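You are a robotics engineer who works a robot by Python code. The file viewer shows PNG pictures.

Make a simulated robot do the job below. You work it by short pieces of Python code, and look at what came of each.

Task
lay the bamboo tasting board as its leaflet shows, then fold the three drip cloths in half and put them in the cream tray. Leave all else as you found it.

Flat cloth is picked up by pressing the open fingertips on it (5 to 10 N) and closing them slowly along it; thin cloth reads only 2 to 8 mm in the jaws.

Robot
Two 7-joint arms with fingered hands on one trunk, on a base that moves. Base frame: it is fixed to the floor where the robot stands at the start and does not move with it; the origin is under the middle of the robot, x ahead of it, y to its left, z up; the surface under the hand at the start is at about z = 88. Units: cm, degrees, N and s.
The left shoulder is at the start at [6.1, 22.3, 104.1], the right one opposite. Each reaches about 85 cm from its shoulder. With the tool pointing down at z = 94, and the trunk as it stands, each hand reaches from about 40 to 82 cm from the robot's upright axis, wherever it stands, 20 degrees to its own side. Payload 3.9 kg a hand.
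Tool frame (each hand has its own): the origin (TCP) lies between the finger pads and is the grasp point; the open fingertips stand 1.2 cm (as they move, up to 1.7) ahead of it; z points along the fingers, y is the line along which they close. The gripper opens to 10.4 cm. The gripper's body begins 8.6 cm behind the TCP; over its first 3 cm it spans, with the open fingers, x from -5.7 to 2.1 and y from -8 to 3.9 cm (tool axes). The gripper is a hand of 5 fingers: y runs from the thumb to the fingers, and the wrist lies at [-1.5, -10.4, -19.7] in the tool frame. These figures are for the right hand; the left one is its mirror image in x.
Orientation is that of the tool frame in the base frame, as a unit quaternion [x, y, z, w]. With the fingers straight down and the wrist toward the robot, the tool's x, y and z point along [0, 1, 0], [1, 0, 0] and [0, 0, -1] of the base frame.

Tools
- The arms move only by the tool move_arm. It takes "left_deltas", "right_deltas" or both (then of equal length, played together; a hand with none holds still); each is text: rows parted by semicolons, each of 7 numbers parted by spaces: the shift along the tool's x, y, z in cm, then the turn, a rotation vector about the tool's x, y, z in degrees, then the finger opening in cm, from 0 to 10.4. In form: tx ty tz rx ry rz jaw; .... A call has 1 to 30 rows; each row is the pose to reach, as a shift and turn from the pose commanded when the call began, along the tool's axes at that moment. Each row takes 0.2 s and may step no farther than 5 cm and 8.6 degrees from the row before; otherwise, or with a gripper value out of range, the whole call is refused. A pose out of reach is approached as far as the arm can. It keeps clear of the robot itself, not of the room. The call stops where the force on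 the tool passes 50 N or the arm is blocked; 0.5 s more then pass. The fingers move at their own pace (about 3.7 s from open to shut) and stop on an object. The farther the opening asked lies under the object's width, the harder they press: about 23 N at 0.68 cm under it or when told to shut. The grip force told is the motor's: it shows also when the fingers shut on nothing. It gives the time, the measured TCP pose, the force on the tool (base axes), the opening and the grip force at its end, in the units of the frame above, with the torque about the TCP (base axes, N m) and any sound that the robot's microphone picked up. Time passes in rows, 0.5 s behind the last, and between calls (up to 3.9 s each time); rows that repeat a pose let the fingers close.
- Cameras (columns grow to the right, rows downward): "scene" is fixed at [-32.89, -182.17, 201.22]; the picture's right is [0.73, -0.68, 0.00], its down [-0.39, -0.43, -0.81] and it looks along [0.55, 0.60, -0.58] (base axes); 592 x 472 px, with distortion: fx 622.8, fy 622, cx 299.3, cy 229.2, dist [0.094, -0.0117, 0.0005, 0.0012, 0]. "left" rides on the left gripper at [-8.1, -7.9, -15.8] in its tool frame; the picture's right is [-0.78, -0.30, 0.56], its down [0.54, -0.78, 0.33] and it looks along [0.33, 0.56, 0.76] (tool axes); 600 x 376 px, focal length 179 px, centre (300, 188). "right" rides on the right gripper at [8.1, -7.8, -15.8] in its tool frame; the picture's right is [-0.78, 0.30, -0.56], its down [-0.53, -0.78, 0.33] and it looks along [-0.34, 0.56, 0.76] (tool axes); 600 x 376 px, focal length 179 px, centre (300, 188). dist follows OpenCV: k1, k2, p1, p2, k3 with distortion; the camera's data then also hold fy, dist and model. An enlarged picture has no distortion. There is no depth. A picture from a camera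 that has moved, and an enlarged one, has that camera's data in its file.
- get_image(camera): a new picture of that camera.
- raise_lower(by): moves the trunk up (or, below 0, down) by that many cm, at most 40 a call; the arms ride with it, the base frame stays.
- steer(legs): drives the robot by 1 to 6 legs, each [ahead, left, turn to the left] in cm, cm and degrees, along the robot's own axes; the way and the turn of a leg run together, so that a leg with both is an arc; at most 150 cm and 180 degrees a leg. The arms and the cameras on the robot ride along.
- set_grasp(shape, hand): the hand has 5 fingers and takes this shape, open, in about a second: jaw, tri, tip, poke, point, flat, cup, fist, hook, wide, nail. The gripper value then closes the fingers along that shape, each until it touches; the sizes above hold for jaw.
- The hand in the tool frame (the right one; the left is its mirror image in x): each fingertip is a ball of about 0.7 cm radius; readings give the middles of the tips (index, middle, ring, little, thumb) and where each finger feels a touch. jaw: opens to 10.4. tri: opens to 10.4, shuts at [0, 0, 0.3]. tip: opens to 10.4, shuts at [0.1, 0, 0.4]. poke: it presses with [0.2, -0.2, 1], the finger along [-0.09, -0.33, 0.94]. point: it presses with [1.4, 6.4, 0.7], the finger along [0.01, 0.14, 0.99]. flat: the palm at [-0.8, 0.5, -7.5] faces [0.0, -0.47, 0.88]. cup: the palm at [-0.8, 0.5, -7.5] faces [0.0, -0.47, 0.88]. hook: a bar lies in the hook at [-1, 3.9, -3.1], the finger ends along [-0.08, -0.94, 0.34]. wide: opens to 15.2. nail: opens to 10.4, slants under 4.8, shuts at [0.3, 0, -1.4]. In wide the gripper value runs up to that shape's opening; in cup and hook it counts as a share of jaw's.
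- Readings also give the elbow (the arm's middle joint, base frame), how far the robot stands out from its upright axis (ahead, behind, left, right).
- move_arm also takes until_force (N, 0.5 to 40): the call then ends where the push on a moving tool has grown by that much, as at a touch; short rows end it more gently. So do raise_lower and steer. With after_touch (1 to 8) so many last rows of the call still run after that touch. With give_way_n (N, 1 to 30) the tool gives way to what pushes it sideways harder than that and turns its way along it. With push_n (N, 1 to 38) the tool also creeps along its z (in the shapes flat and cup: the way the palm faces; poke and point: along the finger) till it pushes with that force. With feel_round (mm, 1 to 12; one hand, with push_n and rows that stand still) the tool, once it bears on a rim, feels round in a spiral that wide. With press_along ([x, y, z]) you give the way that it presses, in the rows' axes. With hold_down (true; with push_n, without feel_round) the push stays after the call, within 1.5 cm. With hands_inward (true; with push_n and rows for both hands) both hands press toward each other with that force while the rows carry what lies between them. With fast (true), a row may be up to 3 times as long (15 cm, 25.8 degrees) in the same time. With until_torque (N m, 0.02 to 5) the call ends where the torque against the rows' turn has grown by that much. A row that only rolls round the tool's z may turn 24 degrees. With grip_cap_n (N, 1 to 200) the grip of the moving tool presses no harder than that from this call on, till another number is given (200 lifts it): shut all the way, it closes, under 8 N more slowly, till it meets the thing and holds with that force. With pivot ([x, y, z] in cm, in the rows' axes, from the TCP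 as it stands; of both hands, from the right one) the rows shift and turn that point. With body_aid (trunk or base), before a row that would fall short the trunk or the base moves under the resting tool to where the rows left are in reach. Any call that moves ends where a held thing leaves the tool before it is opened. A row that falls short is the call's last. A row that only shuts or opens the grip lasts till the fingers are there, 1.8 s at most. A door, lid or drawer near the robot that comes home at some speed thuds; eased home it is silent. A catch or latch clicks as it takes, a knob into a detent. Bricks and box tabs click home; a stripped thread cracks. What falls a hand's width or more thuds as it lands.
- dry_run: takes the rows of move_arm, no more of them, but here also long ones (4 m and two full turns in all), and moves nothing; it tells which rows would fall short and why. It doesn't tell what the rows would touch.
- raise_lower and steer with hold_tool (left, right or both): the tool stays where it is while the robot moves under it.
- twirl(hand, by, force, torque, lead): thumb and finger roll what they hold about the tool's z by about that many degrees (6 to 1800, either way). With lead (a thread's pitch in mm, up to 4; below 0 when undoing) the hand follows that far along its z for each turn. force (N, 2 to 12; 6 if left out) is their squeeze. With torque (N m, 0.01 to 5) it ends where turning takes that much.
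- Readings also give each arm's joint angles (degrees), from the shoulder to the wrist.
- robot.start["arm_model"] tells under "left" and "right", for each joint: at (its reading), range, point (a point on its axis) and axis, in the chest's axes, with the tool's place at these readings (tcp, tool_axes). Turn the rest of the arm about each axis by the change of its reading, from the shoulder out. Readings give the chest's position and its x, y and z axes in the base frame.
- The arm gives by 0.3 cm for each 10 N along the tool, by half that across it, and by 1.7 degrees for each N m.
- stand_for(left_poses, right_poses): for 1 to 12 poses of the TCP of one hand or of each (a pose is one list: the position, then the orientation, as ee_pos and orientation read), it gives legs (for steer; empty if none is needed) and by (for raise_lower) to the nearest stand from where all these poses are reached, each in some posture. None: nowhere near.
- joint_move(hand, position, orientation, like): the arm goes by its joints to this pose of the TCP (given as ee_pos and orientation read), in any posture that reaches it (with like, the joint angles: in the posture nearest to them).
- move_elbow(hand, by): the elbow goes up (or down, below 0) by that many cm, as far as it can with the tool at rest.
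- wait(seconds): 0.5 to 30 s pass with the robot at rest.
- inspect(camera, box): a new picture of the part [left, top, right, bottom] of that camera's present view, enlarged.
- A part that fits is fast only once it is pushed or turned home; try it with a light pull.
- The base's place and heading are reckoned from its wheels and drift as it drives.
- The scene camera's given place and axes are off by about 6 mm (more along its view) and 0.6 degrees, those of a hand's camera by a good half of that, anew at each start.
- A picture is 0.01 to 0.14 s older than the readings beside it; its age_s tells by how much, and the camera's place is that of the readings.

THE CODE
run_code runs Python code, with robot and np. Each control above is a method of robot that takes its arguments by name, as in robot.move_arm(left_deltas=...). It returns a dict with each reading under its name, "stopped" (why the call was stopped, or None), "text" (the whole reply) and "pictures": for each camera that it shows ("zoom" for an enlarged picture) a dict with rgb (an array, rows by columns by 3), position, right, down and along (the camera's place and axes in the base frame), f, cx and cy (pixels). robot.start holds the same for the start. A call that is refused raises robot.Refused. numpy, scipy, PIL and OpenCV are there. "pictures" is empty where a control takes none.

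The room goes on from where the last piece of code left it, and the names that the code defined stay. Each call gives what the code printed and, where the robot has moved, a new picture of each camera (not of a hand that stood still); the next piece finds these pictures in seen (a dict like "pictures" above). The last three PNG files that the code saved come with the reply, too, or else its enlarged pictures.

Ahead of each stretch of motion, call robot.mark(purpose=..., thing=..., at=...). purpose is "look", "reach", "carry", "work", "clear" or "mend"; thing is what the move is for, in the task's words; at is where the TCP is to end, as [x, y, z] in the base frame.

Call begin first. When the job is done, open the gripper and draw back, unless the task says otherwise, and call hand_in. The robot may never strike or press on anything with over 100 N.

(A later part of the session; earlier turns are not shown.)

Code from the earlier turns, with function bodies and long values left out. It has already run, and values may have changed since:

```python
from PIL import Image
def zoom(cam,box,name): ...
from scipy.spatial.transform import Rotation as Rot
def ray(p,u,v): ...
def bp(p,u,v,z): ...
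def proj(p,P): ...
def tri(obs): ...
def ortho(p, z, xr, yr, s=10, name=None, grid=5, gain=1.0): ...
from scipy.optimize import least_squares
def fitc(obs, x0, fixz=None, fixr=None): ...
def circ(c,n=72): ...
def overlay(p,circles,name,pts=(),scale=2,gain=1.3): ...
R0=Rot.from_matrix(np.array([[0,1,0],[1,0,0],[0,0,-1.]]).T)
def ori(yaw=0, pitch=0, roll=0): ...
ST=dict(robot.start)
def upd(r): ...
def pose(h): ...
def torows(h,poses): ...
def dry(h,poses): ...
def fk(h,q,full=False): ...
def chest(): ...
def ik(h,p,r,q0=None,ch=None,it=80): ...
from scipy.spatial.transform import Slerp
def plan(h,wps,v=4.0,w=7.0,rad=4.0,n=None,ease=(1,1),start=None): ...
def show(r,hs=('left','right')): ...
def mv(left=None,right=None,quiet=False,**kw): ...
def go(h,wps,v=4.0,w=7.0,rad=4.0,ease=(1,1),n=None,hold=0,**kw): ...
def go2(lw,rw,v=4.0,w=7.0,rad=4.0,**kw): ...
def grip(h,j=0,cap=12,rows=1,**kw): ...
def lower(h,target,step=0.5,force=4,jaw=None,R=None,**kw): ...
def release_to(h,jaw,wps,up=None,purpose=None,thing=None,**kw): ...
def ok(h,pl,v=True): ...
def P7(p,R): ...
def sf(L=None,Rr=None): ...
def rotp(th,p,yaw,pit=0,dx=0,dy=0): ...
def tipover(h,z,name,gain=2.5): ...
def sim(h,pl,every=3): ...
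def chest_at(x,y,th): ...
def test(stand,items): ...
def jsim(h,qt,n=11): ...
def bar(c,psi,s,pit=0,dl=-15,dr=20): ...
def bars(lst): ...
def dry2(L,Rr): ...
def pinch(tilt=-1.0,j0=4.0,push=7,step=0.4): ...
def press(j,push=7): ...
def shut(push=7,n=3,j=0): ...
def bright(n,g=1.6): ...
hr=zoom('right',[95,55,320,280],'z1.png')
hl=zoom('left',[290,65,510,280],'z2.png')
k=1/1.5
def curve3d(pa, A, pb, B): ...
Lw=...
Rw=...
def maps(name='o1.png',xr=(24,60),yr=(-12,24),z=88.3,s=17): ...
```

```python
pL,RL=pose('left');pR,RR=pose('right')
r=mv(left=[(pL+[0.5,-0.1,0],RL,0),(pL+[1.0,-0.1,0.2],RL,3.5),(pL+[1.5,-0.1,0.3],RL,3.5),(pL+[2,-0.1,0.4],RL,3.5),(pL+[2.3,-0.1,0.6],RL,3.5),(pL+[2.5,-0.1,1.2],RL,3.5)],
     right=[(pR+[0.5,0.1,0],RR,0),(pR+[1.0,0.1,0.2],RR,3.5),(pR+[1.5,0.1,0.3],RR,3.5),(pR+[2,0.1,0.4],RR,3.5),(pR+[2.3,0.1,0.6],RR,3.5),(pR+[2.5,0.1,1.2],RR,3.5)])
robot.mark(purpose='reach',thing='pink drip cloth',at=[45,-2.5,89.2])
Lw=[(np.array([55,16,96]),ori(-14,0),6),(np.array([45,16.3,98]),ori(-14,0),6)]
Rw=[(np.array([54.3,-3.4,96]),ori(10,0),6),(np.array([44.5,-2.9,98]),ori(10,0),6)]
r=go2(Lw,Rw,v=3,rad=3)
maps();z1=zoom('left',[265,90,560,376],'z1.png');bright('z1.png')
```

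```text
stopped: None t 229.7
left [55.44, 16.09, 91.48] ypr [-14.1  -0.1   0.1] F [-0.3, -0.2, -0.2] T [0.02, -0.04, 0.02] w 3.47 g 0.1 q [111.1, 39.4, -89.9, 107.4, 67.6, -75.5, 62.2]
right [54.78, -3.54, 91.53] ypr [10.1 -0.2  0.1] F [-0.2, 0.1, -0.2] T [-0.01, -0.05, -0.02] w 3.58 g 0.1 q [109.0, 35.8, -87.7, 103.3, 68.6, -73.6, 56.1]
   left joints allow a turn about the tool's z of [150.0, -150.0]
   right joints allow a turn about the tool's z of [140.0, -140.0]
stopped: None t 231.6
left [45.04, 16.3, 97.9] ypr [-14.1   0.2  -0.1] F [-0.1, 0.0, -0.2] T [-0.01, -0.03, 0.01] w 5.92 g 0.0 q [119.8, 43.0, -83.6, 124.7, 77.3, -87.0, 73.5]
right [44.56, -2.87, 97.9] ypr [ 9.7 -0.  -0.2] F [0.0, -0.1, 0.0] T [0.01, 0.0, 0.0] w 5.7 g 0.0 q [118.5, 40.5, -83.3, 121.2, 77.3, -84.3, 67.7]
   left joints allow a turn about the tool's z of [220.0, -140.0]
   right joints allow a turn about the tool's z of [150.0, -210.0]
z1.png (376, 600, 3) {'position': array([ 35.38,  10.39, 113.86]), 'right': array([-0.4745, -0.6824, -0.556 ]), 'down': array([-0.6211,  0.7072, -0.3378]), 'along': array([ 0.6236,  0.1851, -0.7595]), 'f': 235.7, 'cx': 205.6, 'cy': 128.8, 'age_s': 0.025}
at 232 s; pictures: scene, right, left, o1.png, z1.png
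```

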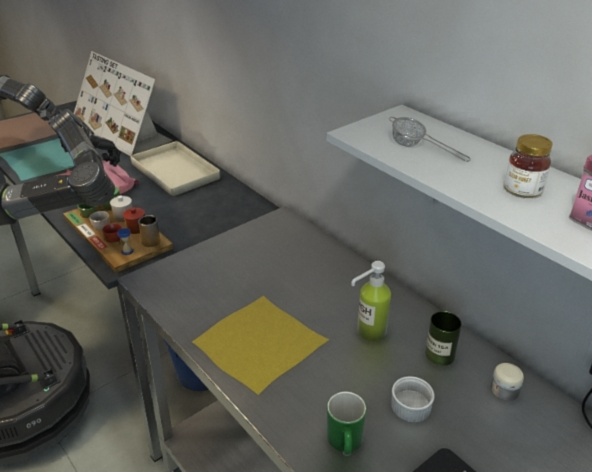

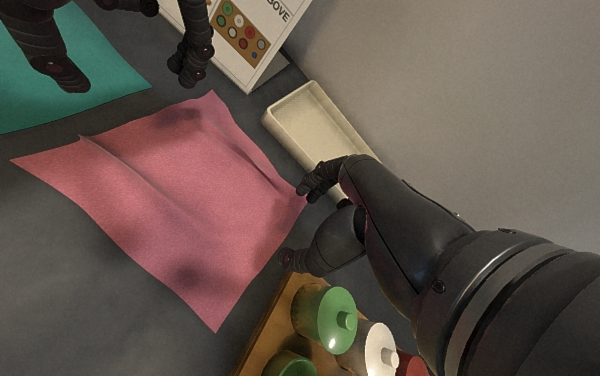

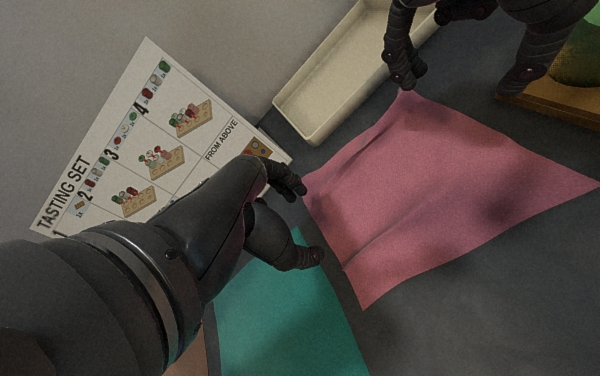

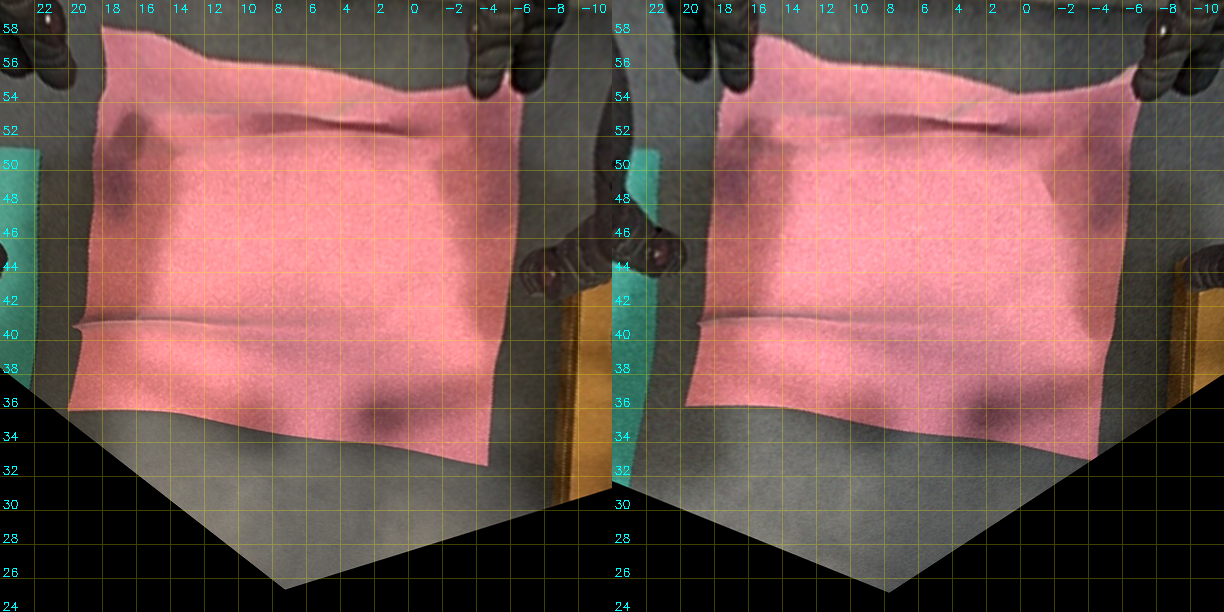

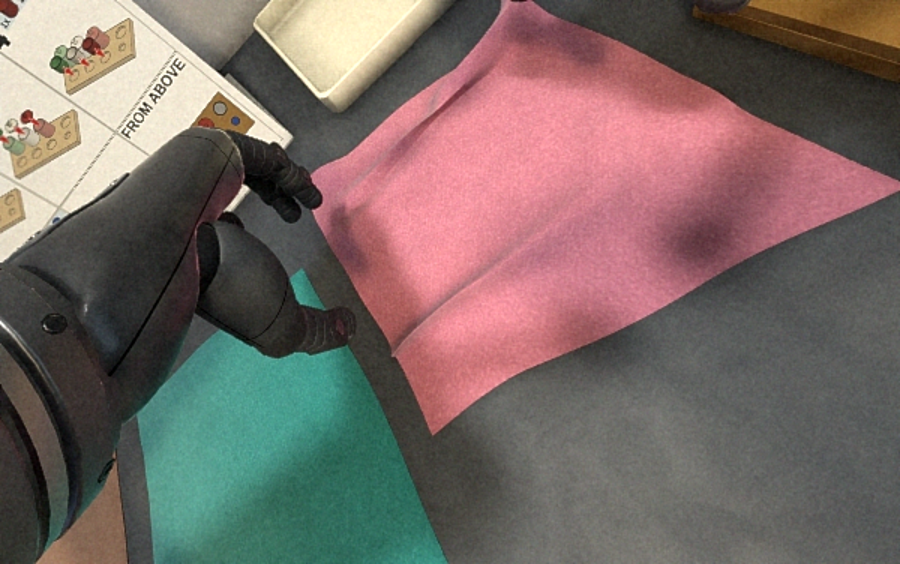

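```python
Lw=[(np.array([48.4,15.9,94]),ori(-14,0),6.5),(np.array([48.4,15.9,90.0]),ori(-14,0),6.5)]
Rw=[(np.array([47.5,-3.3,94]),ori(6,0),6.5),(np.array([47.5,-3.3,90.0]),ori(6,0),6.5)]
if dry2(Lw,Rw):
    r=go2(Lw,Rw,v=2.5,rad=2)
    robot.mark(purpose='work',thing='pink drip cloth (pinch its midline to fold it)',at=[47.5,-3.3,89.2])
    r=press(6.5)
    r=shut(7,3)
    maps(xr=(32,60))
    z1=zoom('right',[70,20,345,290],'z1.png');z2=zoom('left',[265,20,550,290],'z2.png');bright('z1.png');bright('z2.png')
```

```text
every row is in reach
stopped: None t 233.2
left [48.37, 15.9, 90.06] ypr [-14.1  -0.1  -0.1] F [-0.3, -0.1, -0.1] T [0.01, -0.06, 0.03] w 6.52 g 0.0 q [111.1, 42.5, -90.6, 122.7, 64.9, -79.7, 74.0]
right [47.46, -3.27, 90.04] ypr [6.2 0.2 0.2] F [0.0, 0.1, 0.1] T [-0.01, 0.01, 0.0] w 6.33 g 0.1 q [109.3, 40.2, -88.9, 120.6, 64.1, -79.6, 72.2]
   left joints allow a turn about the tool's z of [220.0, -140.0]
   right joints allow a turn about the tool's z of [140.0, -220.0]
stopped: None t 234.5
left [48.43, 15.94, 89.25] ypr [-14.    0.3  -0.2] F [-0.3, 0.8, 9.8] T [0.05, -0.02, 0.06] w 6.48 g 0.0 q [109.8, 42.6, -91.1, 122.8, 63.1, -79.1, 74.4]
right [47.56, -3.2, 89.17] ypr [6.3 0.3 0.3] F [0.4, 0.5, 9.5] T [-0.05, 0.16, 0.03] w 6.37 g 0.1 q [108.0, 40.1, -89.5, 120.4, 62.5, -78.8, 72.4]
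   left_mean force [-0.4, 0.32, 8.63]
   right_mean force [0.42, 0.33, 8.42]
   left joints allow a turn about the tool's z of [220.0, -140.0]
   right joints allow a turn about the tool's z of [140.0, -220.0]
stopped: None t 239.1
left [48.34, 15.9, 89.12] ypr [-14.1   0.   -0.2] F [-2.6, 0.8, 7.2] T [-0.02, 0.03, 0.0] w 0.65 g 23.3 q [109.7, 42.6, -91.0, 122.9, 63.3, -79.2, 74.3]
right [47.67, -3.17, 89.24] ypr [6.2 0.7 0.5] F [3.8, 0.6, 8.3] T [0.03, -0.05, -0.04] w 0.0 g 23.6 q [107.9, 40.1, -89.3, 120.5, 62.2, -78.8, 72.6]
   left_mean force [-3.02, 0.63, 7.46]
   right_mean force [4.4, 1.62, 9.53]
   left joints allow a turn about the tool's z of [220.0, -140.0]
   right joints allow a turn about the tool's z of [140.0, -220.0]
[[-0.78, -0.18, 0.26], [0.93, 0.78, -0.14], [2.51, -0.61, -6.48], [3.7, -0.54, -7.04], [0.31, -0.81, -0.04]] [[1.02, -0.12, 0.22], [-0.91, -0.34, 0.22], [-2.53, -0.36, -6.52], [-3.71, -0.61, -6.97], [0.26, -1.17, 0.19]]
z1.png (376, 600, 3) {'position': array([ 38.76,   3.93, 105.11]), 'right': array([ 0.3691, -0.7449,  0.5557]), 'down': array([-0.7115, -0.6112, -0.3467]), 'along': array([ 0.5978, -0.2674, -0.7556]), 'f': 249.7, 'cx': 417.8, 'cy': 234.0, 'age_s': 0.03}
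z2.png (376, 600, 3) {'position': array([ 38.73,  10.  , 105.12]), 'right': array([-0.4767, -0.6823, -0.5541]), 'down': array([-0.6218,  0.7074, -0.3362]), 'along': array([ 0.6214,  0.1843, -0.7615]), 'f': 249.7, 'cx': 182.2, 'cy': 234.0, 'age_s': 0.039}
at 239 s; pictures: scene, right, left, o1.png, z1.png, z2.png
```

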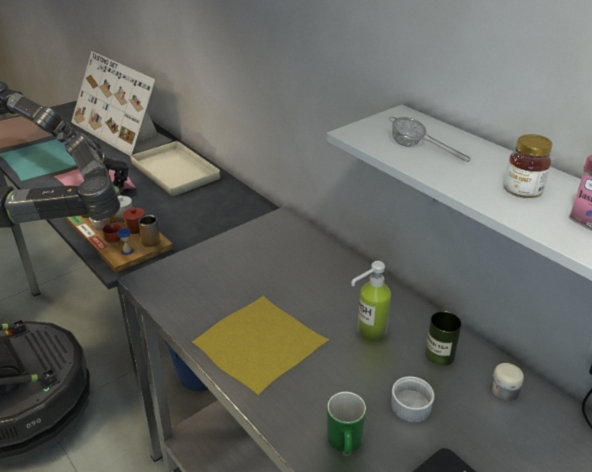

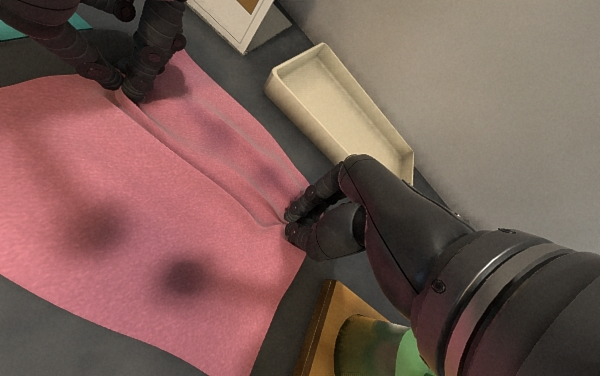

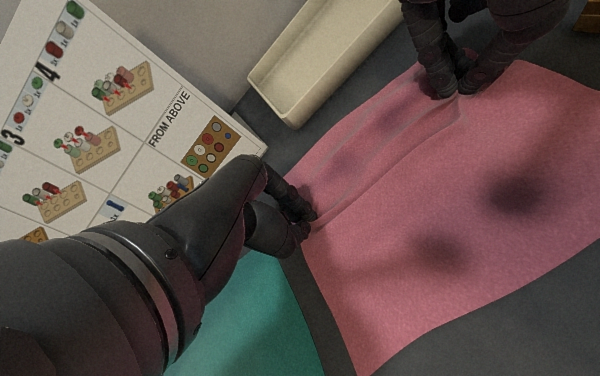

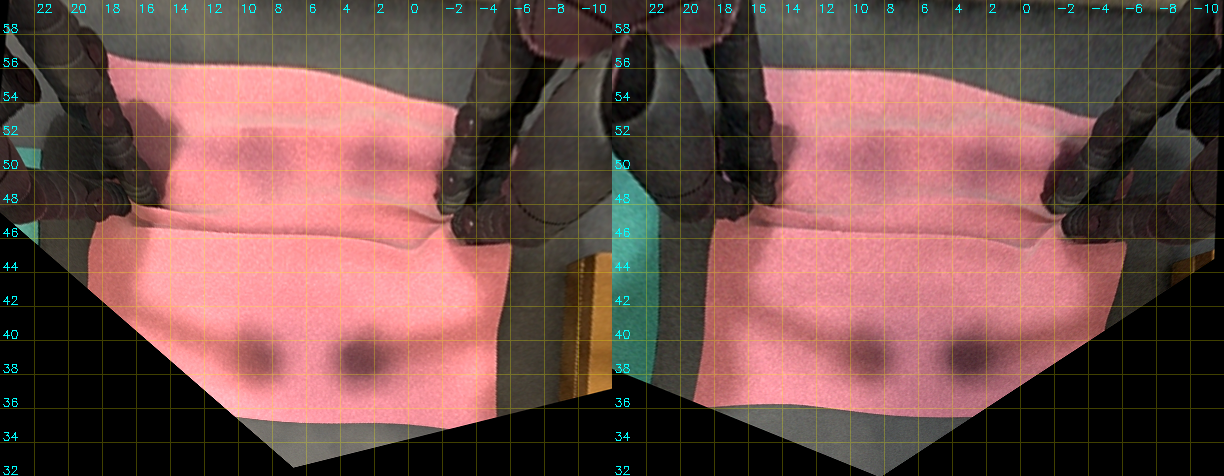

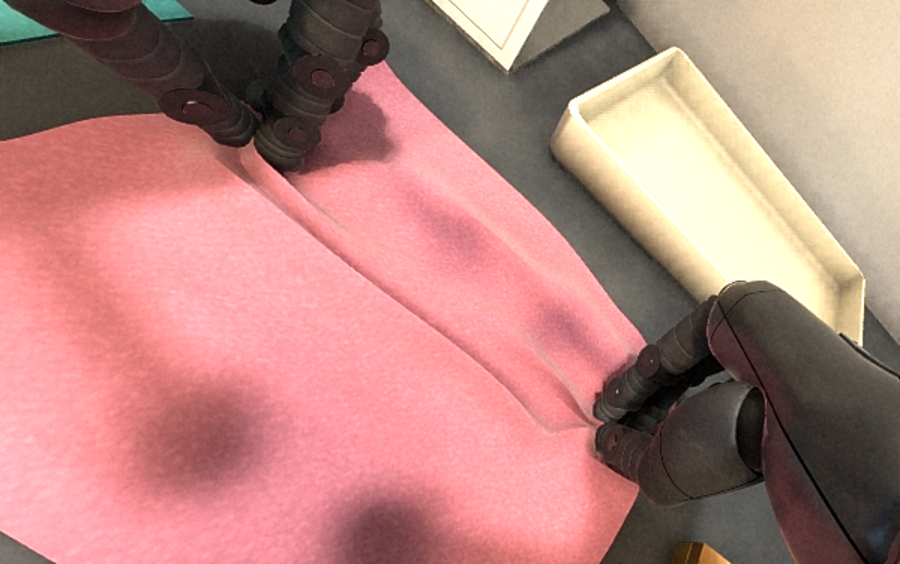

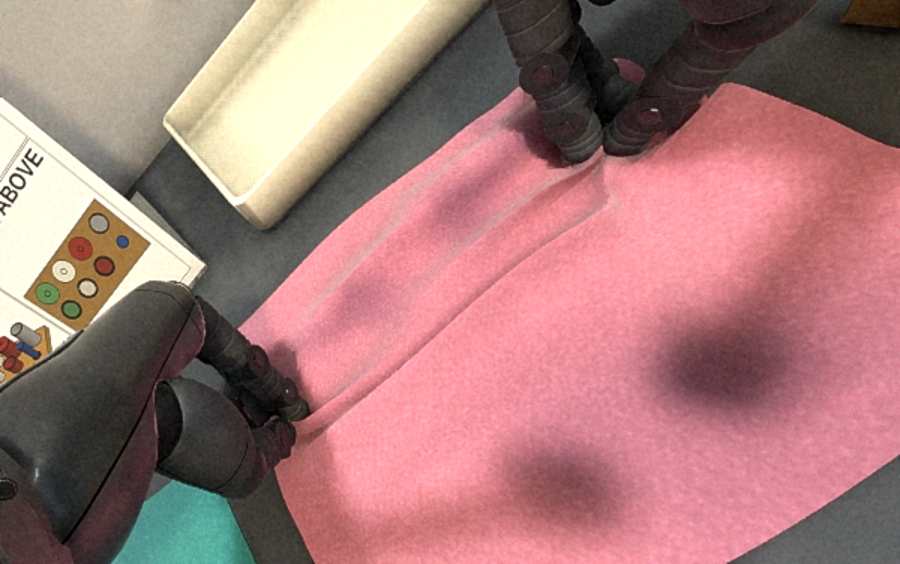

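```python
robot.mark(purpose='work',thing='pink drip cloth (lift its midline so it folds)',at=[47.5,-3.3,105])
pL,RL=pose('left');pR,RR=pose('right')
r=go2([(pL+[0,0,4],RL,0)],[(pR+[0,0,4],RR,0)],v=1.2);print(r['left_fingertips'],r['right_fingertips'])
z1=zoom('right',[60,10,345,300],'z1.png');z2=zoom('left',[255,20,560,330],'z2.png');bright('z1.png');bright('z2.png')
```

```text
stopped: None t 241.1
left [48.35, 15.89, 92.78] ypr [-14.    0.   -0.2] F [-0.1, -1.7, -0.2] T [0.05, 0.0, 0.03] w 0.62 g 23.5 q [113.1, 42.2, -87.6, 121.5, 68.8, -82.1, 72.0]
right [47.53, -3.18, 92.76] ypr [6.3 0.3 0.2] F [-0.1, 1.5, 0.1] T [-0.04, -0.02, -0.04] w 0.0 g 23.6 q [111.3, 39.6, -86.0, 119.3, 67.8, -81.9, 70.3]
   left joints allow a turn about the tool's z of [220.0, -140.0]
   right joints allow a turn about the tool's z of [140.0, -210.0]
[[-0.86, -0.14, 0.28], [0.88, 0.9, -0.07], [2.53, -0.42, -6.56], [3.7, -0.54, -7.04], [0.31, -0.41, -0.1]] [[1.02, 0.01, 0.3], [-0.91, -0.34, 0.22], [-2.53, -0.36, -6.52], [-3.71, -0.61, -6.97], [0.31, -0.97, 0.19]]
z1.png (376, 600, 3) {'position': array([ 38.72,   3.97, 108.67]), 'right': array([ 0.375 , -0.7421,  0.5556]), 'down': array([-0.7133, -0.6138, -0.3384]), 'along': array([ 0.5922, -0.2695, -0.7594]), 'f': 232.5, 'cx': 389.0, 'cy': 230.8, 'age_s': 0.03}
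z2.png (376, 600, 3) {'position': array([ 38.76,   9.95, 108.78]), 'right': array([-0.4768, -0.6816, -0.5549]), 'down': array([-0.623 ,  0.7075, -0.3337]), 'along': array([ 0.6201,  0.1866, -0.762 ]), 'f': 217.5, 'cx': 236.1, 'cy': 203.8, 'age_s': 0.039}
at 241 s; pictures: scene, right, left, z1.png, z2.png
```

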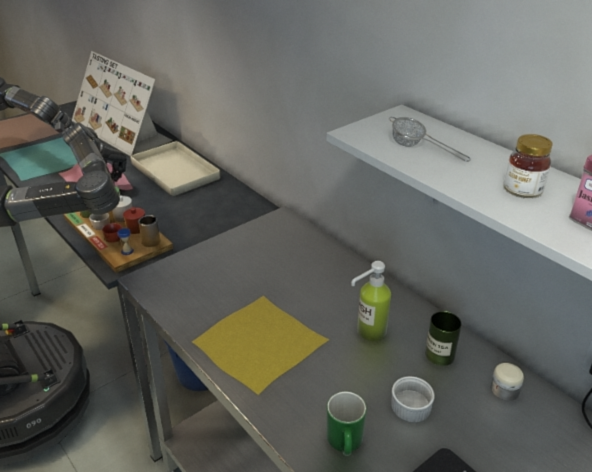

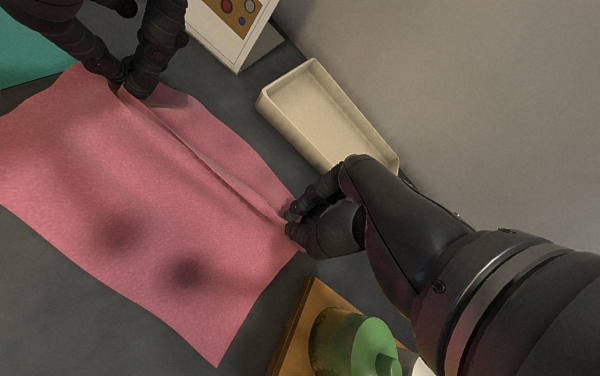

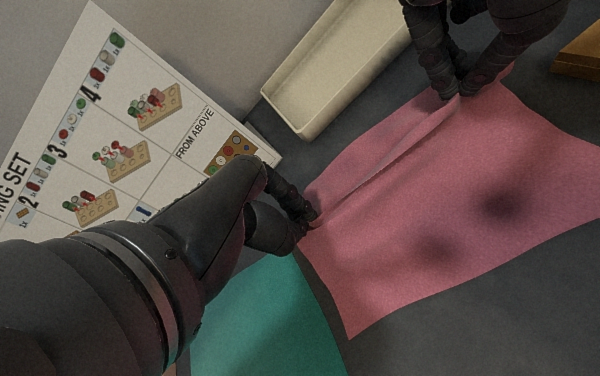

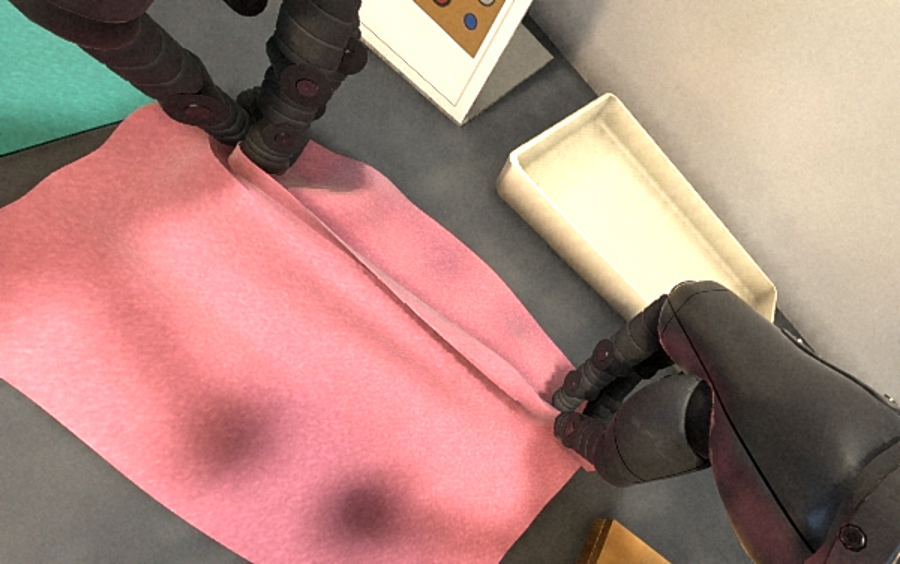

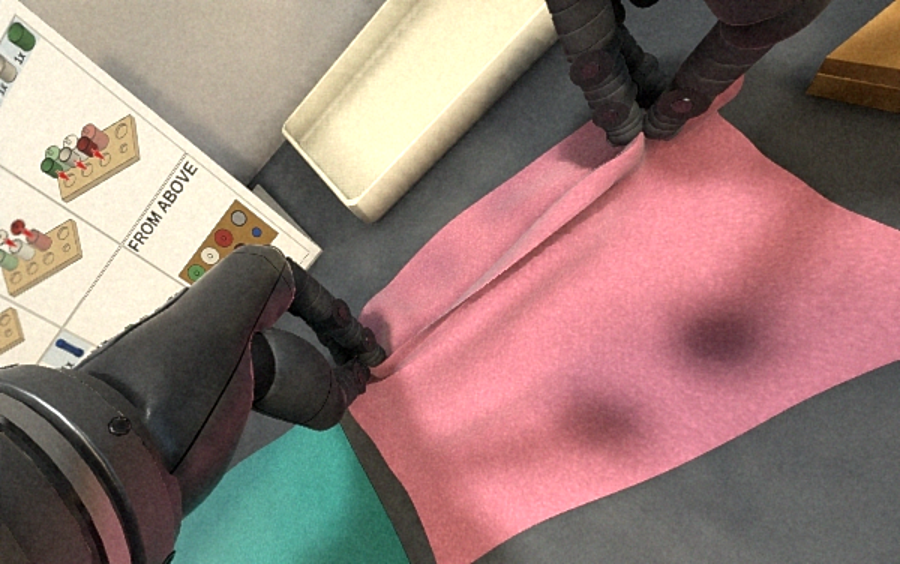

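```python
pL,RL=pose('left');pR,RR=pose('right')
Lw=[(pL+[0,-0.1,6],RL,0),(pL+[0.5,-0.1,13],RL,0)];Rw=[(pR+[0,0.1,6],RR,0),(pR+[0.7,0.1,13],RR,0)]
r=go2(Lw,Rw,v=2);print(r['left_elbow'],r['right_elbow'])
hr=zoom('right',[70,30,330,310],'z1.png');hl=zoom('left',[270,40,540,320],'z2.png');bright('z1.png');bright('z2.png')
hs=zoom('scene',[70,120,160,210],'z3.png')
```

```text
stopped: None t 243.1
left [48.81, 15.78, 105.79] ypr [-14.1  -0.1  -0.2] F [-0.6, -0.6, -0.4] T [-0.02, -0.11, 0.02] w 0.62 g 23.0 q [124.9, 37.9, -78.7, 108.7, 84.1, -91.3, 62.2]
right [48.23, -3.08, 105.78] ypr [6.3 0.3 0.2] F [-0.3, 0.7, -0.1] T [0.0, -0.04, -0.02] w 0.0 g 22.0 q [123.0, 35.1, -77.4, 106.2, 82.5, -90.8, 60.5]
   left joints allow a turn about the tool's z of [140.0, -130.0]
   right joints allow a turn about the tool's z of [130.0, -140.0]
[33.1, 47.9, 115.7] [27.4, -32.4, 115.3]
z1.png (376, 600, 3) {'position': array([ 39.4 ,   4.05, 121.68]), 'right': array([ 0.3758, -0.7415,  0.5558]), 'down': array([-0.7126, -0.6147, -0.3381]), 'along': array([ 0.5924, -0.269 , -0.7594]), 'f': 240.8, 'cx': 402.9, 'cy': 212.2, 'age_s': 0.046}
z2.png (376, 600, 3) {'position': array([ 39.21,   9.83, 121.76]), 'right': array([-0.4774, -0.6812, -0.5551]), 'down': array([-0.6225,  0.708 , -0.3335]), 'along': array([ 0.6202,  0.1863, -0.762 ]), 'f': 240.8, 'cx': 197.1, 'cy': 198.7, 'age_s': 0.044}
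z3.png (476, 592, 3) {'position': array([ -32.89, -182.17,  201.22]), 'right': array([ 0.7349, -0.6782,  0.    ]), 'down': array([-0.3934, -0.4263, -0.8146]), 'along': array([ 0.5524,  0.5986, -0.5801]), 'f': 3310.4, 'cx': 1266.4, 'cy': 577.3, 'age_s': 0.04}
at 244 s; pictures: scene, right, left, z1.png, z2.png, z3.png
```

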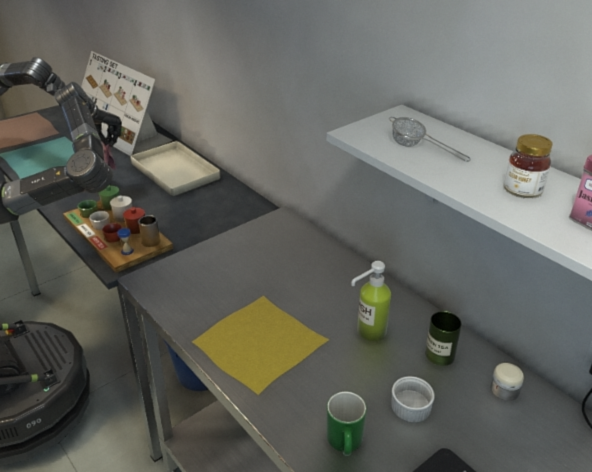

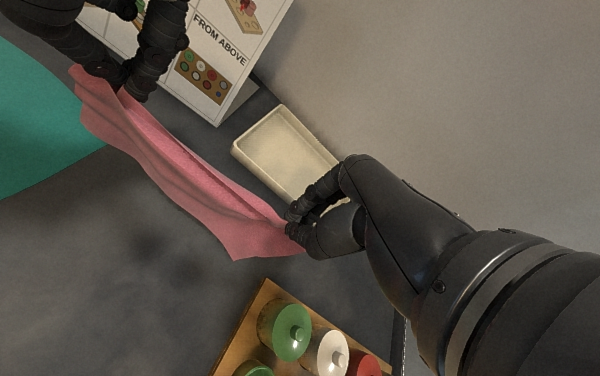

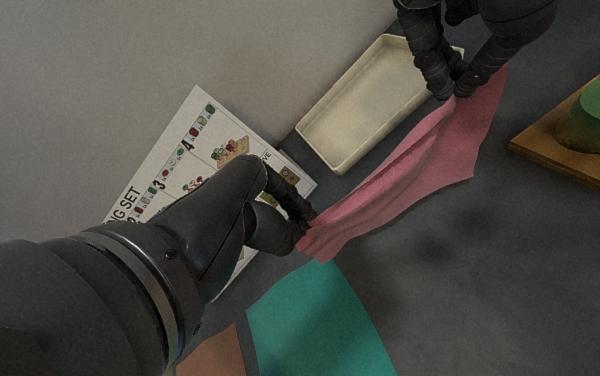

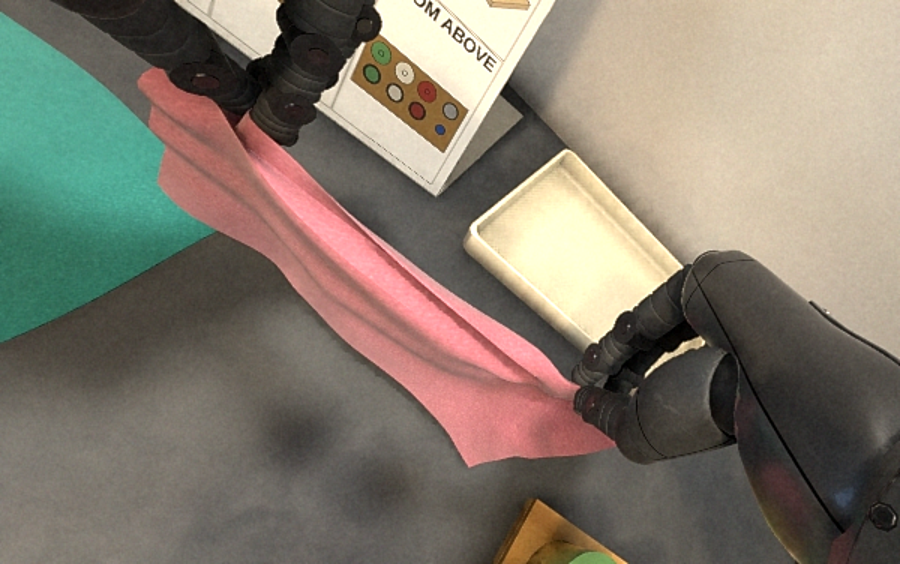

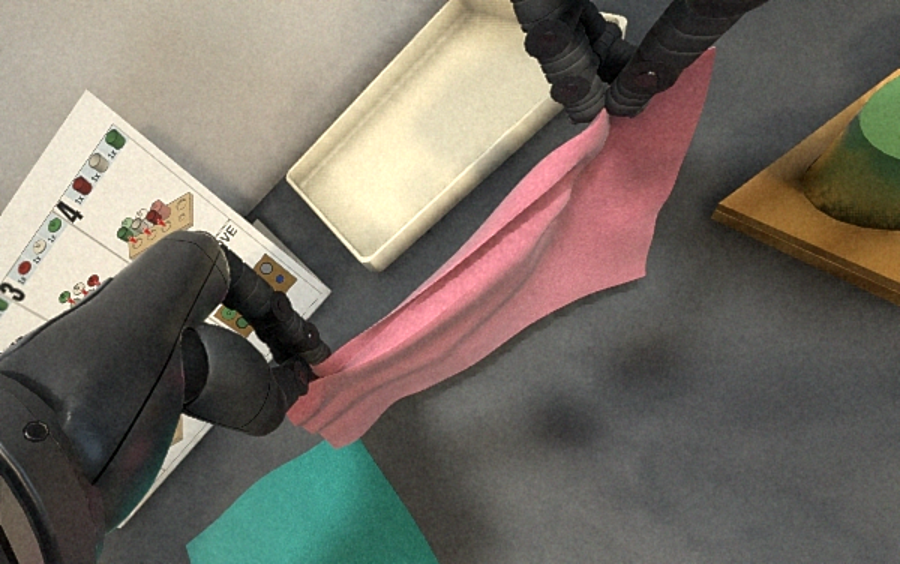

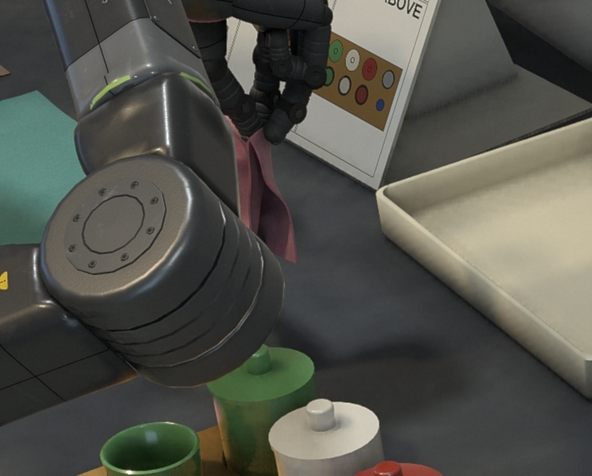

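```python
k=1/1.5
print('near right',tri([(hr,468*k,466*k),(hl,646*k,276*k)]))
print('near left',tri([(hr,158*k,184*k),(hl,338*k,448*k)]))
# scene camera offset from the right fingertips and the tray corner
p,R=pose('right')
print('tips in scene',[np.round(proj(hs,p+R.apply(t))) for t in ST['right_fingertips']])
print('tray corner',proj(hs,[60.9,9.3,91.5]),'green knob',proj(hs,[39.8,-14.1,97.4]))
def onplane(p,u,v,y):
    o,d=ray(p,u,v);return o+d*(y-o[1])/d[1]
print(onplane(hs,295,262,-5.5))
```

```text
near right (array([43.85509284, -2.61196701, 90.99268864]), [array([ 0.2, -0.4]), array([0.5, 0.3])])
near left (array([46.41672305, 19.41950748, 98.56592228]), [array([ 1.5, -1.3]), array([1., 1.])])
tips in scene [array([270.,  89.]), array([284., 100.]), array([280.,   9.]), array([287.,   9.]), array([264.,  97.])]
tray corner [389.72567297 157.97881438] green knob [268.84605857 319.15868406]
[45.98452181 -5.5        95.30542551]
at 244 s; pictures: none, as the robot has not moved
```

```python
def curbar():
    pL,RL=pose('left');pR,RR=pose('right');d=pL-pR;psi=-np.degrees(np.arctan2(d[0],d[1]))
    yl=(RL*R0.inv()).as_euler('ZYX',degrees=True)[0];yr=(RR*R0.inv()).as_euler('ZYX',degrees=True)[0]
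    return (pL+pR)/2,psi,np.linalg.norm(d)/2,yl-psi,yr-psi
c,psi,S,DL,DR=curbar();print(c,psi,S,DL,DR)
def ty(x): return -5.75-(x-69.9)*0.056
robot.mark(purpose='carry',thing='pink drip cloth',at=[65,-15,90.5])
L,Rr=bars([((55,0,108.5),-2.5,S,3,0,DL,DR),((65,ty(65),108.5),-3.2,S,8,0,DL,DR),((74.5,ty(74.5),106),-3.2,S,14,0,DL,DR)])
L2,R2=bars([((76.5,ty(76.5),103),-3.2,S,15,0,DL,DR),((65,ty(65),90.5),-3.2,S,12,0,DL,DR)])
if dry2(L+L2,Rr+R2):
    r=go2(L,Rr,v=2.5,rad=5);print(r['left_elbow'],r['right_elbow'])
    hr=zoom('right',[70,30,330,310],'z1.png');hl=zoom('left',[270,40,540,320],'z2.png');bright('z1.png');bright('z2.png')
    hs=zoom('scene',[125,95,225,195],'z3.png');bright('z3.png',1.3)
    Image.fromarray(np.clip(hs['rgb']*1.4,0,255).astype(np.uint8)).resize((1184,952),Image.BICUBIC).save('z3.png')
```

```text
[ 48.52    6.35  105.785] -1.7614571527901883 9.43445944397452 -12.368238431666198 8.084646070740726
every row is in reach
stopped: None t 247.3
left [75.18, 3.42, 106.04] ypr [-15.9  13.6   3.3] F [0.0, -2.3, 0.1] T [0.04, 0.05, 0.1] w 0.62 g 22.6 q [117.4, -1.6, -83.6, 34.3, 69.3, -63.0, 28.1]
right [73.95, -15.6, 105.94] ypr [ 5.  13.5 -2.1] F [-0.1, 1.7, -0.1] T [0.03, -0.02, 0.0] w 0.0 g 23.0 q [114.3, 23.3, -78.2, 50.1, 71.4, -63.7, 18.4]
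   left joints allow a turn about the tool's z of [30.0, -30.0]
   right joints allow a turn about the tool's z of [60.0, -30.0]
[38.0, 25.9, 113.9] [32.2, -26.7, 112.0]
z1.png (376, 600, 3) {'position': array([ 61.92,  -7.9 , 119.27]), 'right': array([ 0.2141, -0.7385,  0.6394]), 'down': array([-0.6328, -0.6035, -0.4852]), 'along': array([ 0.7442, -0.3007, -0.5965]), 'f': 240.8, 'cx': 402.9, 'cy': 212.2, 'age_s': 0.044}
z2.png (376, 600, 3) {'position': array([ 61.88,  -2.23, 119.2 ]), 'right': array([-0.3459, -0.6729, -0.6538]), 'down': array([-0.5046,  0.7209, -0.4749]), 'along': array([ 0.791 ,  0.1656, -0.589 ]), 'f': 240.8, 'cx': 197.1, 'cy': 198.7, 'age_s': 0.04}
z3.png (476, 592, 3) {'position': array([ -32.89, -182.17,  201.22]), 'right': array([ 0.7349, -0.6782,  0.    ]), 'down': array([-0.3934, -0.4263, -0.8146]), 'along': array([ 0.5524,  0.5986, -0.5801]), 'f': 2975.3, 'cx': 886.1, 'cy': 638.6, 'age_s': 0.035}
at 248 s; pictures: scene, right, left, z1.png, z2.png, z3.png
```

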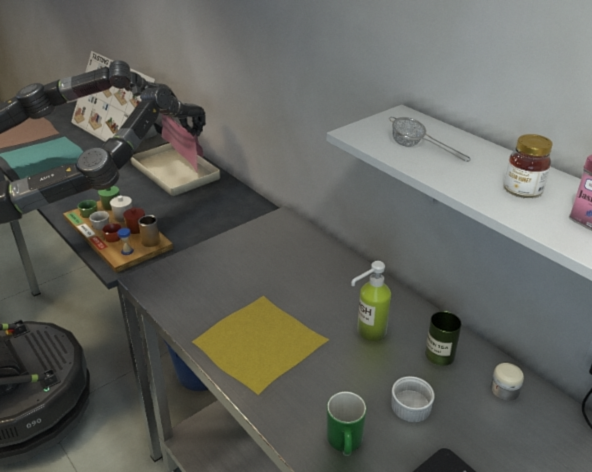

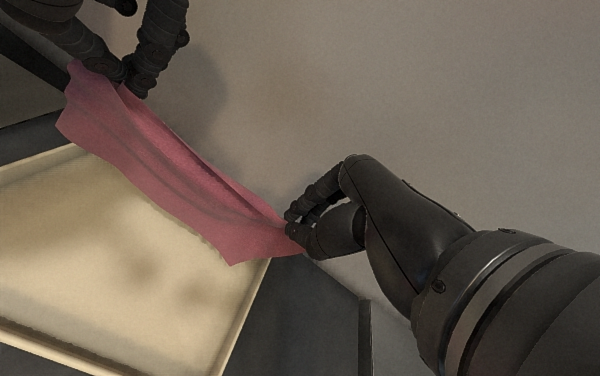

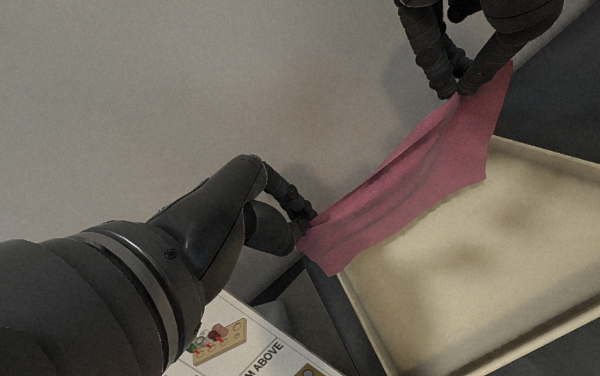

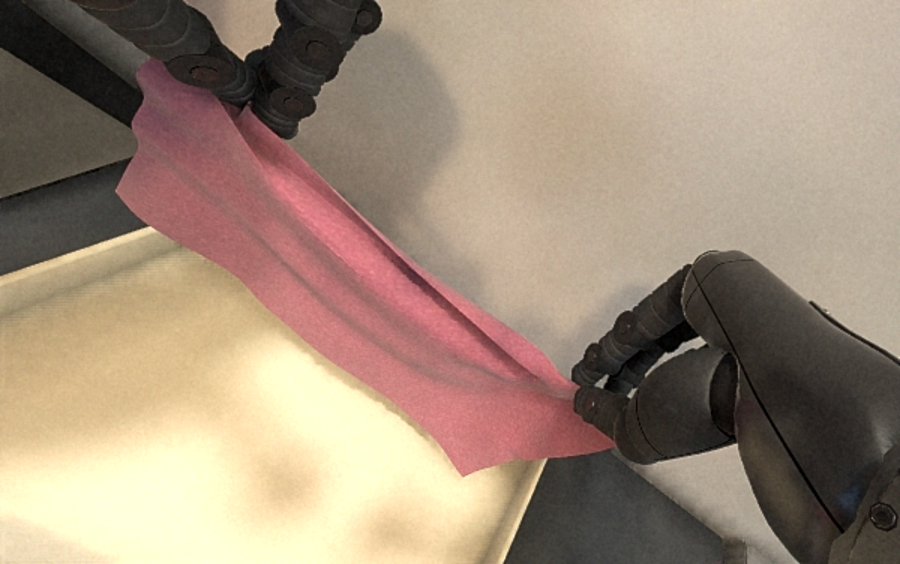

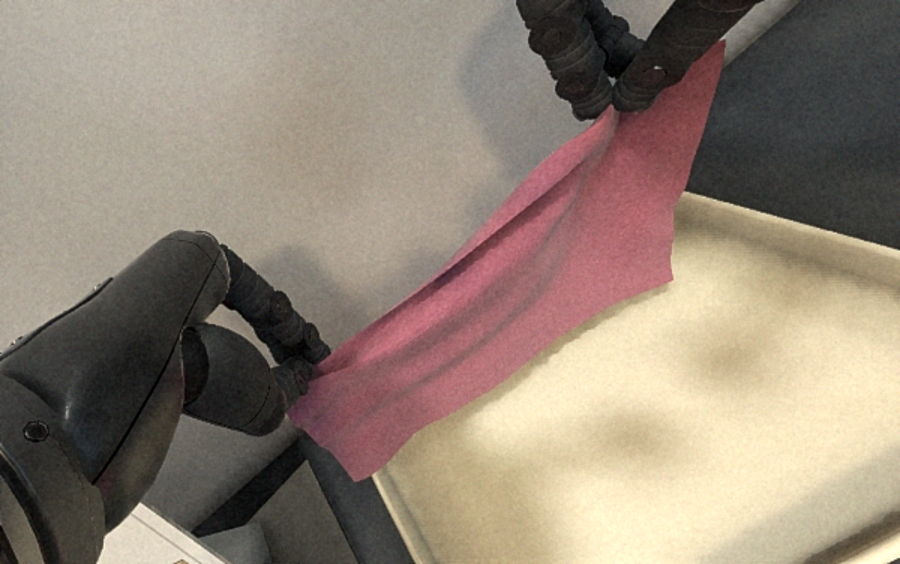

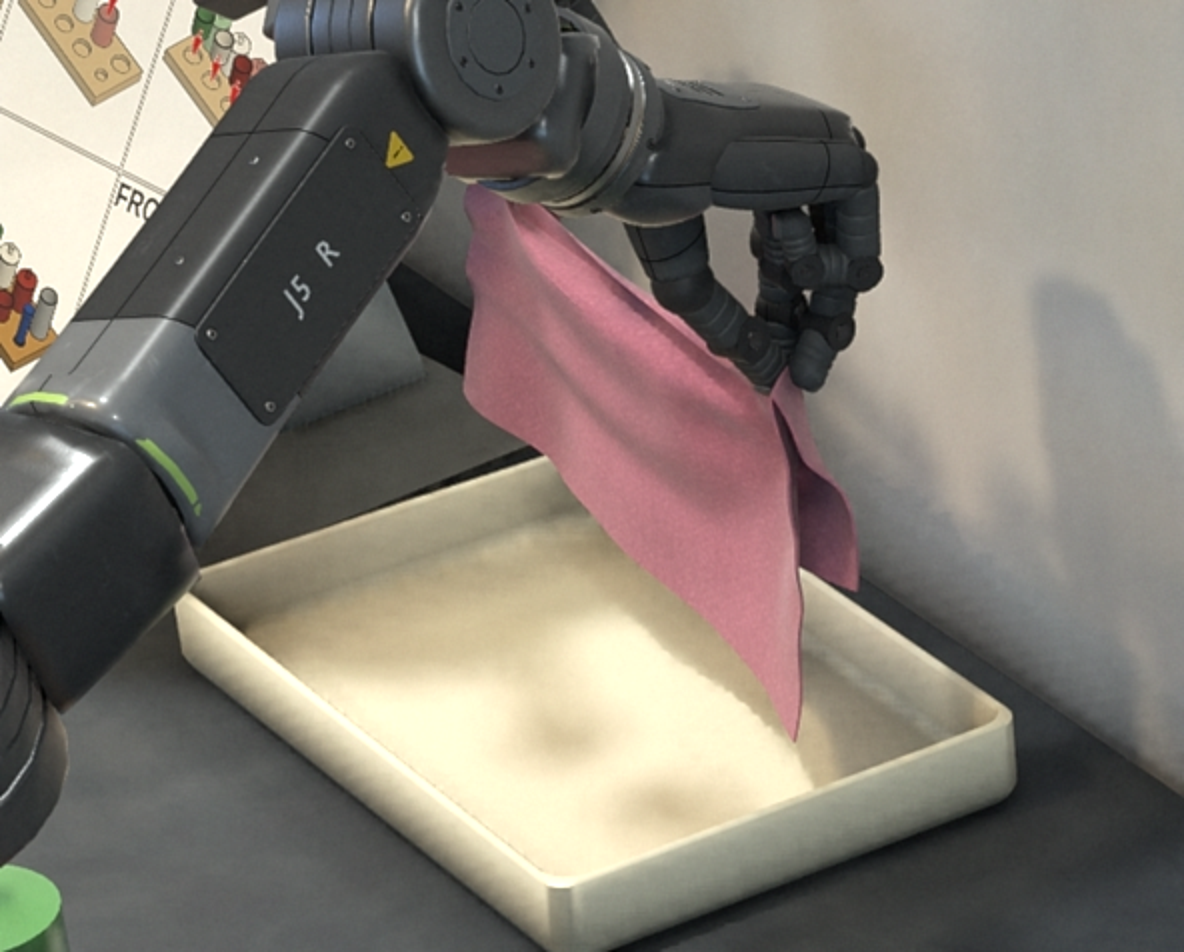

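```python
pR,RR=pose('right')
tips=[pR+RR.apply(t) for t in ST['right_fingertips']]
obs=[((59.35,-19.9,91.5),(280,440)),((61.0,9.35,91.5),(93,292)),((78.7,-20.9,91.5),(504,356)),(tips[1],(404,186)),(tips[4],(381,187))]
def adj(p,w):
    R=Rot.from_rotvec(w[:3]);q=dict(p)
    for k_ in('right','down','along'):q[k_]=R.apply(p[k_])
    q['position']=p['position']+w[3:];return q
sol=least_squares(lambda w:np.r_[np.concatenate([proj(adj(hs,w),P)-uv for P,uv in obs])/2,w[:3]/0.012,w[3:]/0.7],np.zeros(6))
WS=sol.x;print(np.round(WS,4),np.round(sol.fun[:10]*2,1))
hs2=adj(hs,WS)
print('near right',tri([(hr,463*k,477*k),(hl,673*k,281*k),(hs2,795/2,741/2)]))
print('near left',tri([(hr,115*k,191*k),(hl,353*k,481*k),(hs2,465/2,395/2)]))
print('right top',tri([(hl,725*k,40*k),(hs2,775/2,398/2)]))
for y in (-16,-17.5,-19): print('far right',onplane(hs2,857/2,590/2,y))
print(tips[0],tips[4])
```

```text
[ 6.2000e-03 -8.4000e-03 -8.0000e-04 -5.7100e-02 -1.0464e+00  4.3670e-01] [ 0.6  2.  -3.8 -0.9  3.   0.7 -2.7 -0.3  3.1 -1.5]
near right (array([ 72.38243096, -15.44330335,  90.38803459]), [array([ 0.2, -0.4]), array([-0.3, -0.5]), array([-1. ,  0.8])])
near left (array([74.22833566,  8.73929049, 95.39879012]), [array([0.1, 3.1]), array([-1.5,  0.1]), array([ 0.7, -0.9])])
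right top (array([ 71.78017669, -17.5284198 , 105.57975992]), [array([-1.1, -0.7]), array([-0.6,  0.8])])
far right [ 75.49028418 -16.          95.92843799]
far right [ 74.51755679 -17.5         96.87686358]
far right [ 73.54482941 -19.          97.82528918]
[ 73.95053925 -14.58805141 105.61371828] [ 73.03085666 -15.37645021 105.51774295]
at 248 s; pictures: none, as the robot has not moved
```

```python
robot.mark(purpose='mend',thing='pink drip cloth (spread it again; the fold was skewed)',at=[50,-3.3,98.7])
yl,yr=-15,10
Lw=[(np.array([70,4.3,109.5]),ori(-15,9),0),(np.array([54,12,110.5]),ori(yl,2),0),(np.array([40.3,15.15,110]),ori(yl),0),(np.array([41.3,15.15,106.9]),ori(yl),0),(np.array([50.3,15.15,102.6]),ori(yl),0)]
Rw=[(np.array([69,-14.5,109]),ori(6,9),0),(np.array([53.4,-6.7,108.3]),ori(yr,2),0),(np.array([40,-3.3,106.1]),ori(yr),0),(np.array([41,-3.3,103]),ori(yr),0),(np.array([50,-3.3,98.7]),ori(yr),0)]
def sync(Lw,Rw,v=2.5,w=7,rad=3,ease=(1,1)):
    # both hands share one path parameter, so the distance between them keeps to plan
    pL,RL=pose('left');pR,RR=pose('right')
    A=np.array([np.r_[pL,pR]]+[np.r_[a[0],b[0]] for a,b in zip(Lw,Rw)]);m=len(A)-1
    Ln=[max(np.linalg.norm((A[i+1]-A[i])[:3]),np.linalg.norm((A[i+1]-A[i])[3:]),1e-6) for i in range(m)]
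    u=np.linspace(0,m,200*m+1);pos=np.stack([np.interp(u,np.arange(m+1),A[:,k_]) for k_ in range(6)],-1)
    for i in range(1,m):
        d=min(rad,.5*Ln[i-1],.5*Ln[i])
        if d<1e-3: continue
        a,b=d/Ln[i-1],d/Ln[i];P0=A[i]+(A[i-1]-A[i])*a;P1=A[i]+(A[i+1]-A[i])*b
        kk=(u>=i-a)&(u<=i+b);t=np.where(u[kk]<i,(u[kk]-(i-a))/a*.5,.5+(u[kk]-i)/b*.5)[:,None]
        pos[kk]=(1-t)**2*P0+2*t*(1-t)*A[i]+t**2*P1
    sl=Slerp(np.arange(m+1),Rot.concatenate([RL]+[a[1] for a in Lw]));sr=Slerp(np.arange(m+1),Rot.concatenate([RR]+[a[1] for a in Rw]))
    rl,rr=sl(u),sr(u);dp=np.diff(pos,axis=0)
    ds=np.max([np.linalg.norm(dp[:,:3],axis=1)/v,np.linalg.norm(dp[:,3:],axis=1)/v,np.degrees((rl[:-1].inv()*rl[1:]).magnitude())/w,np.degrees((rr[:-1].inv()*rr[1:]).magnitude())/w],axis=0)+1e-6
    s=np.r_[0,np.cumsum(ds)]
    def prof(N):
        k_=np.arange(N)+.5;return np.minimum(1,np.minimum(k_/(1.6*ease[0]+1e-6),(N-k_)/(2.2*ease[1]+1e-6)))
    N=1
    while prof(N).sum()<s[-1]:N+=1
    c=np.cumsum(prof(N));uu=np.clip(np.interp(c/c[-1]*s[-1],s,u),0,m)
    Lo=[];Ro=[]
    for x in uu:
        q=np.array([np.interp(x,u,pos[:,k_]) for k_ in range(6)]);i=int(min(m,max(1,np.ceil(x-1e-6))))-1
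        Lo.append((q[:3],sl(x),Lw[i][2]));Ro.append((q[3:],sr(x),Rw[i][2]))
    return Lo,Ro
print([round(float(np.linalg.norm(a[0]-b[0])),2) for a,b in zip(Lw,Rw)])
Lo,Ro=sync(Lw,Rw,v=2.4,rad=2.5);print(len(Lo))
if dry2(Lo,Ro):
    r=mv(left=Lo,right=Ro)
    hr=zoom('right',[30,10,340,340],'z1.png');hl=zoom('left',[260,20,580,350],'z2.png');bright('z1.png');bright('z2.png')
    hs=zoom('scene',[50,120,160,215],'z3.png')
```

```text
[18.83, 18.84, 18.86, 18.86, 18.86]
23
every row is in reach
stopped: None t 253.1
left [50.21, 15.18, 102.48] ypr [-14.8   0.2   0. ] F [-0.4, -1.7, -1.0] T [0.0, -0.08, 0.03] w 0.62 g 22.7 q [121.2, 37.9, -80.8, 109.7, 79.9, -87.8, 62.5]
right [50.02, -3.17, 98.62] ypr [10.   0.3 -0. ] F [-0.2, 2.0, 0.4] T [0.0, -0.03, -0.04] w 0.0 g 22.7 q [115.5, 37.5, -81.5, 109.9, 75.5, -82.7, 58.9]
   left joints allow a turn about the tool's z of [150.0, -140.0]
   right joints allow a turn about the tool's z of [150.0, -150.0]
z1.png (376, 600, 3) {'position': array([ 40.73,   3.44, 114.5 ]), 'right': array([ 0.422 , -0.7141,  0.5586]), 'down': array([-0.6708, -0.6604, -0.3374]), 'along': array([ 0.6099, -0.2324, -0.7577]), 'f': 204.3, 'cx': 341.8, 'cy': 202.8, 'age_s': 0.019}
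z2.png (376, 600, 3) {'position': array([ 40.51,   9.33, 118.41]), 'right': array([-0.4833, -0.6751, -0.5573]), 'down': array([-0.6129,  0.7155, -0.3353]), 'along': array([ 0.6251,  0.1795, -0.7596]), 'f': 204.3, 'cx': 258.2, 'cy': 191.4, 'age_s': 0.024}
z3.png (476, 592, 3) {'position': array([ -32.89, -182.17,  201.22]), 'right': array([ 0.7349, -0.6782,  0.    ]), 'down': array([-0.3934, -0.4263, -0.8146]), 'along': array([ 0.5524,  0.5986, -0.5801]), 'f': 3136.6, 'cx': 1264.3, 'cy': 546.9, 'age_s': 0.019}
at 255 s; pictures: scene, right, left, z1.png, z2.png, z3.png
```

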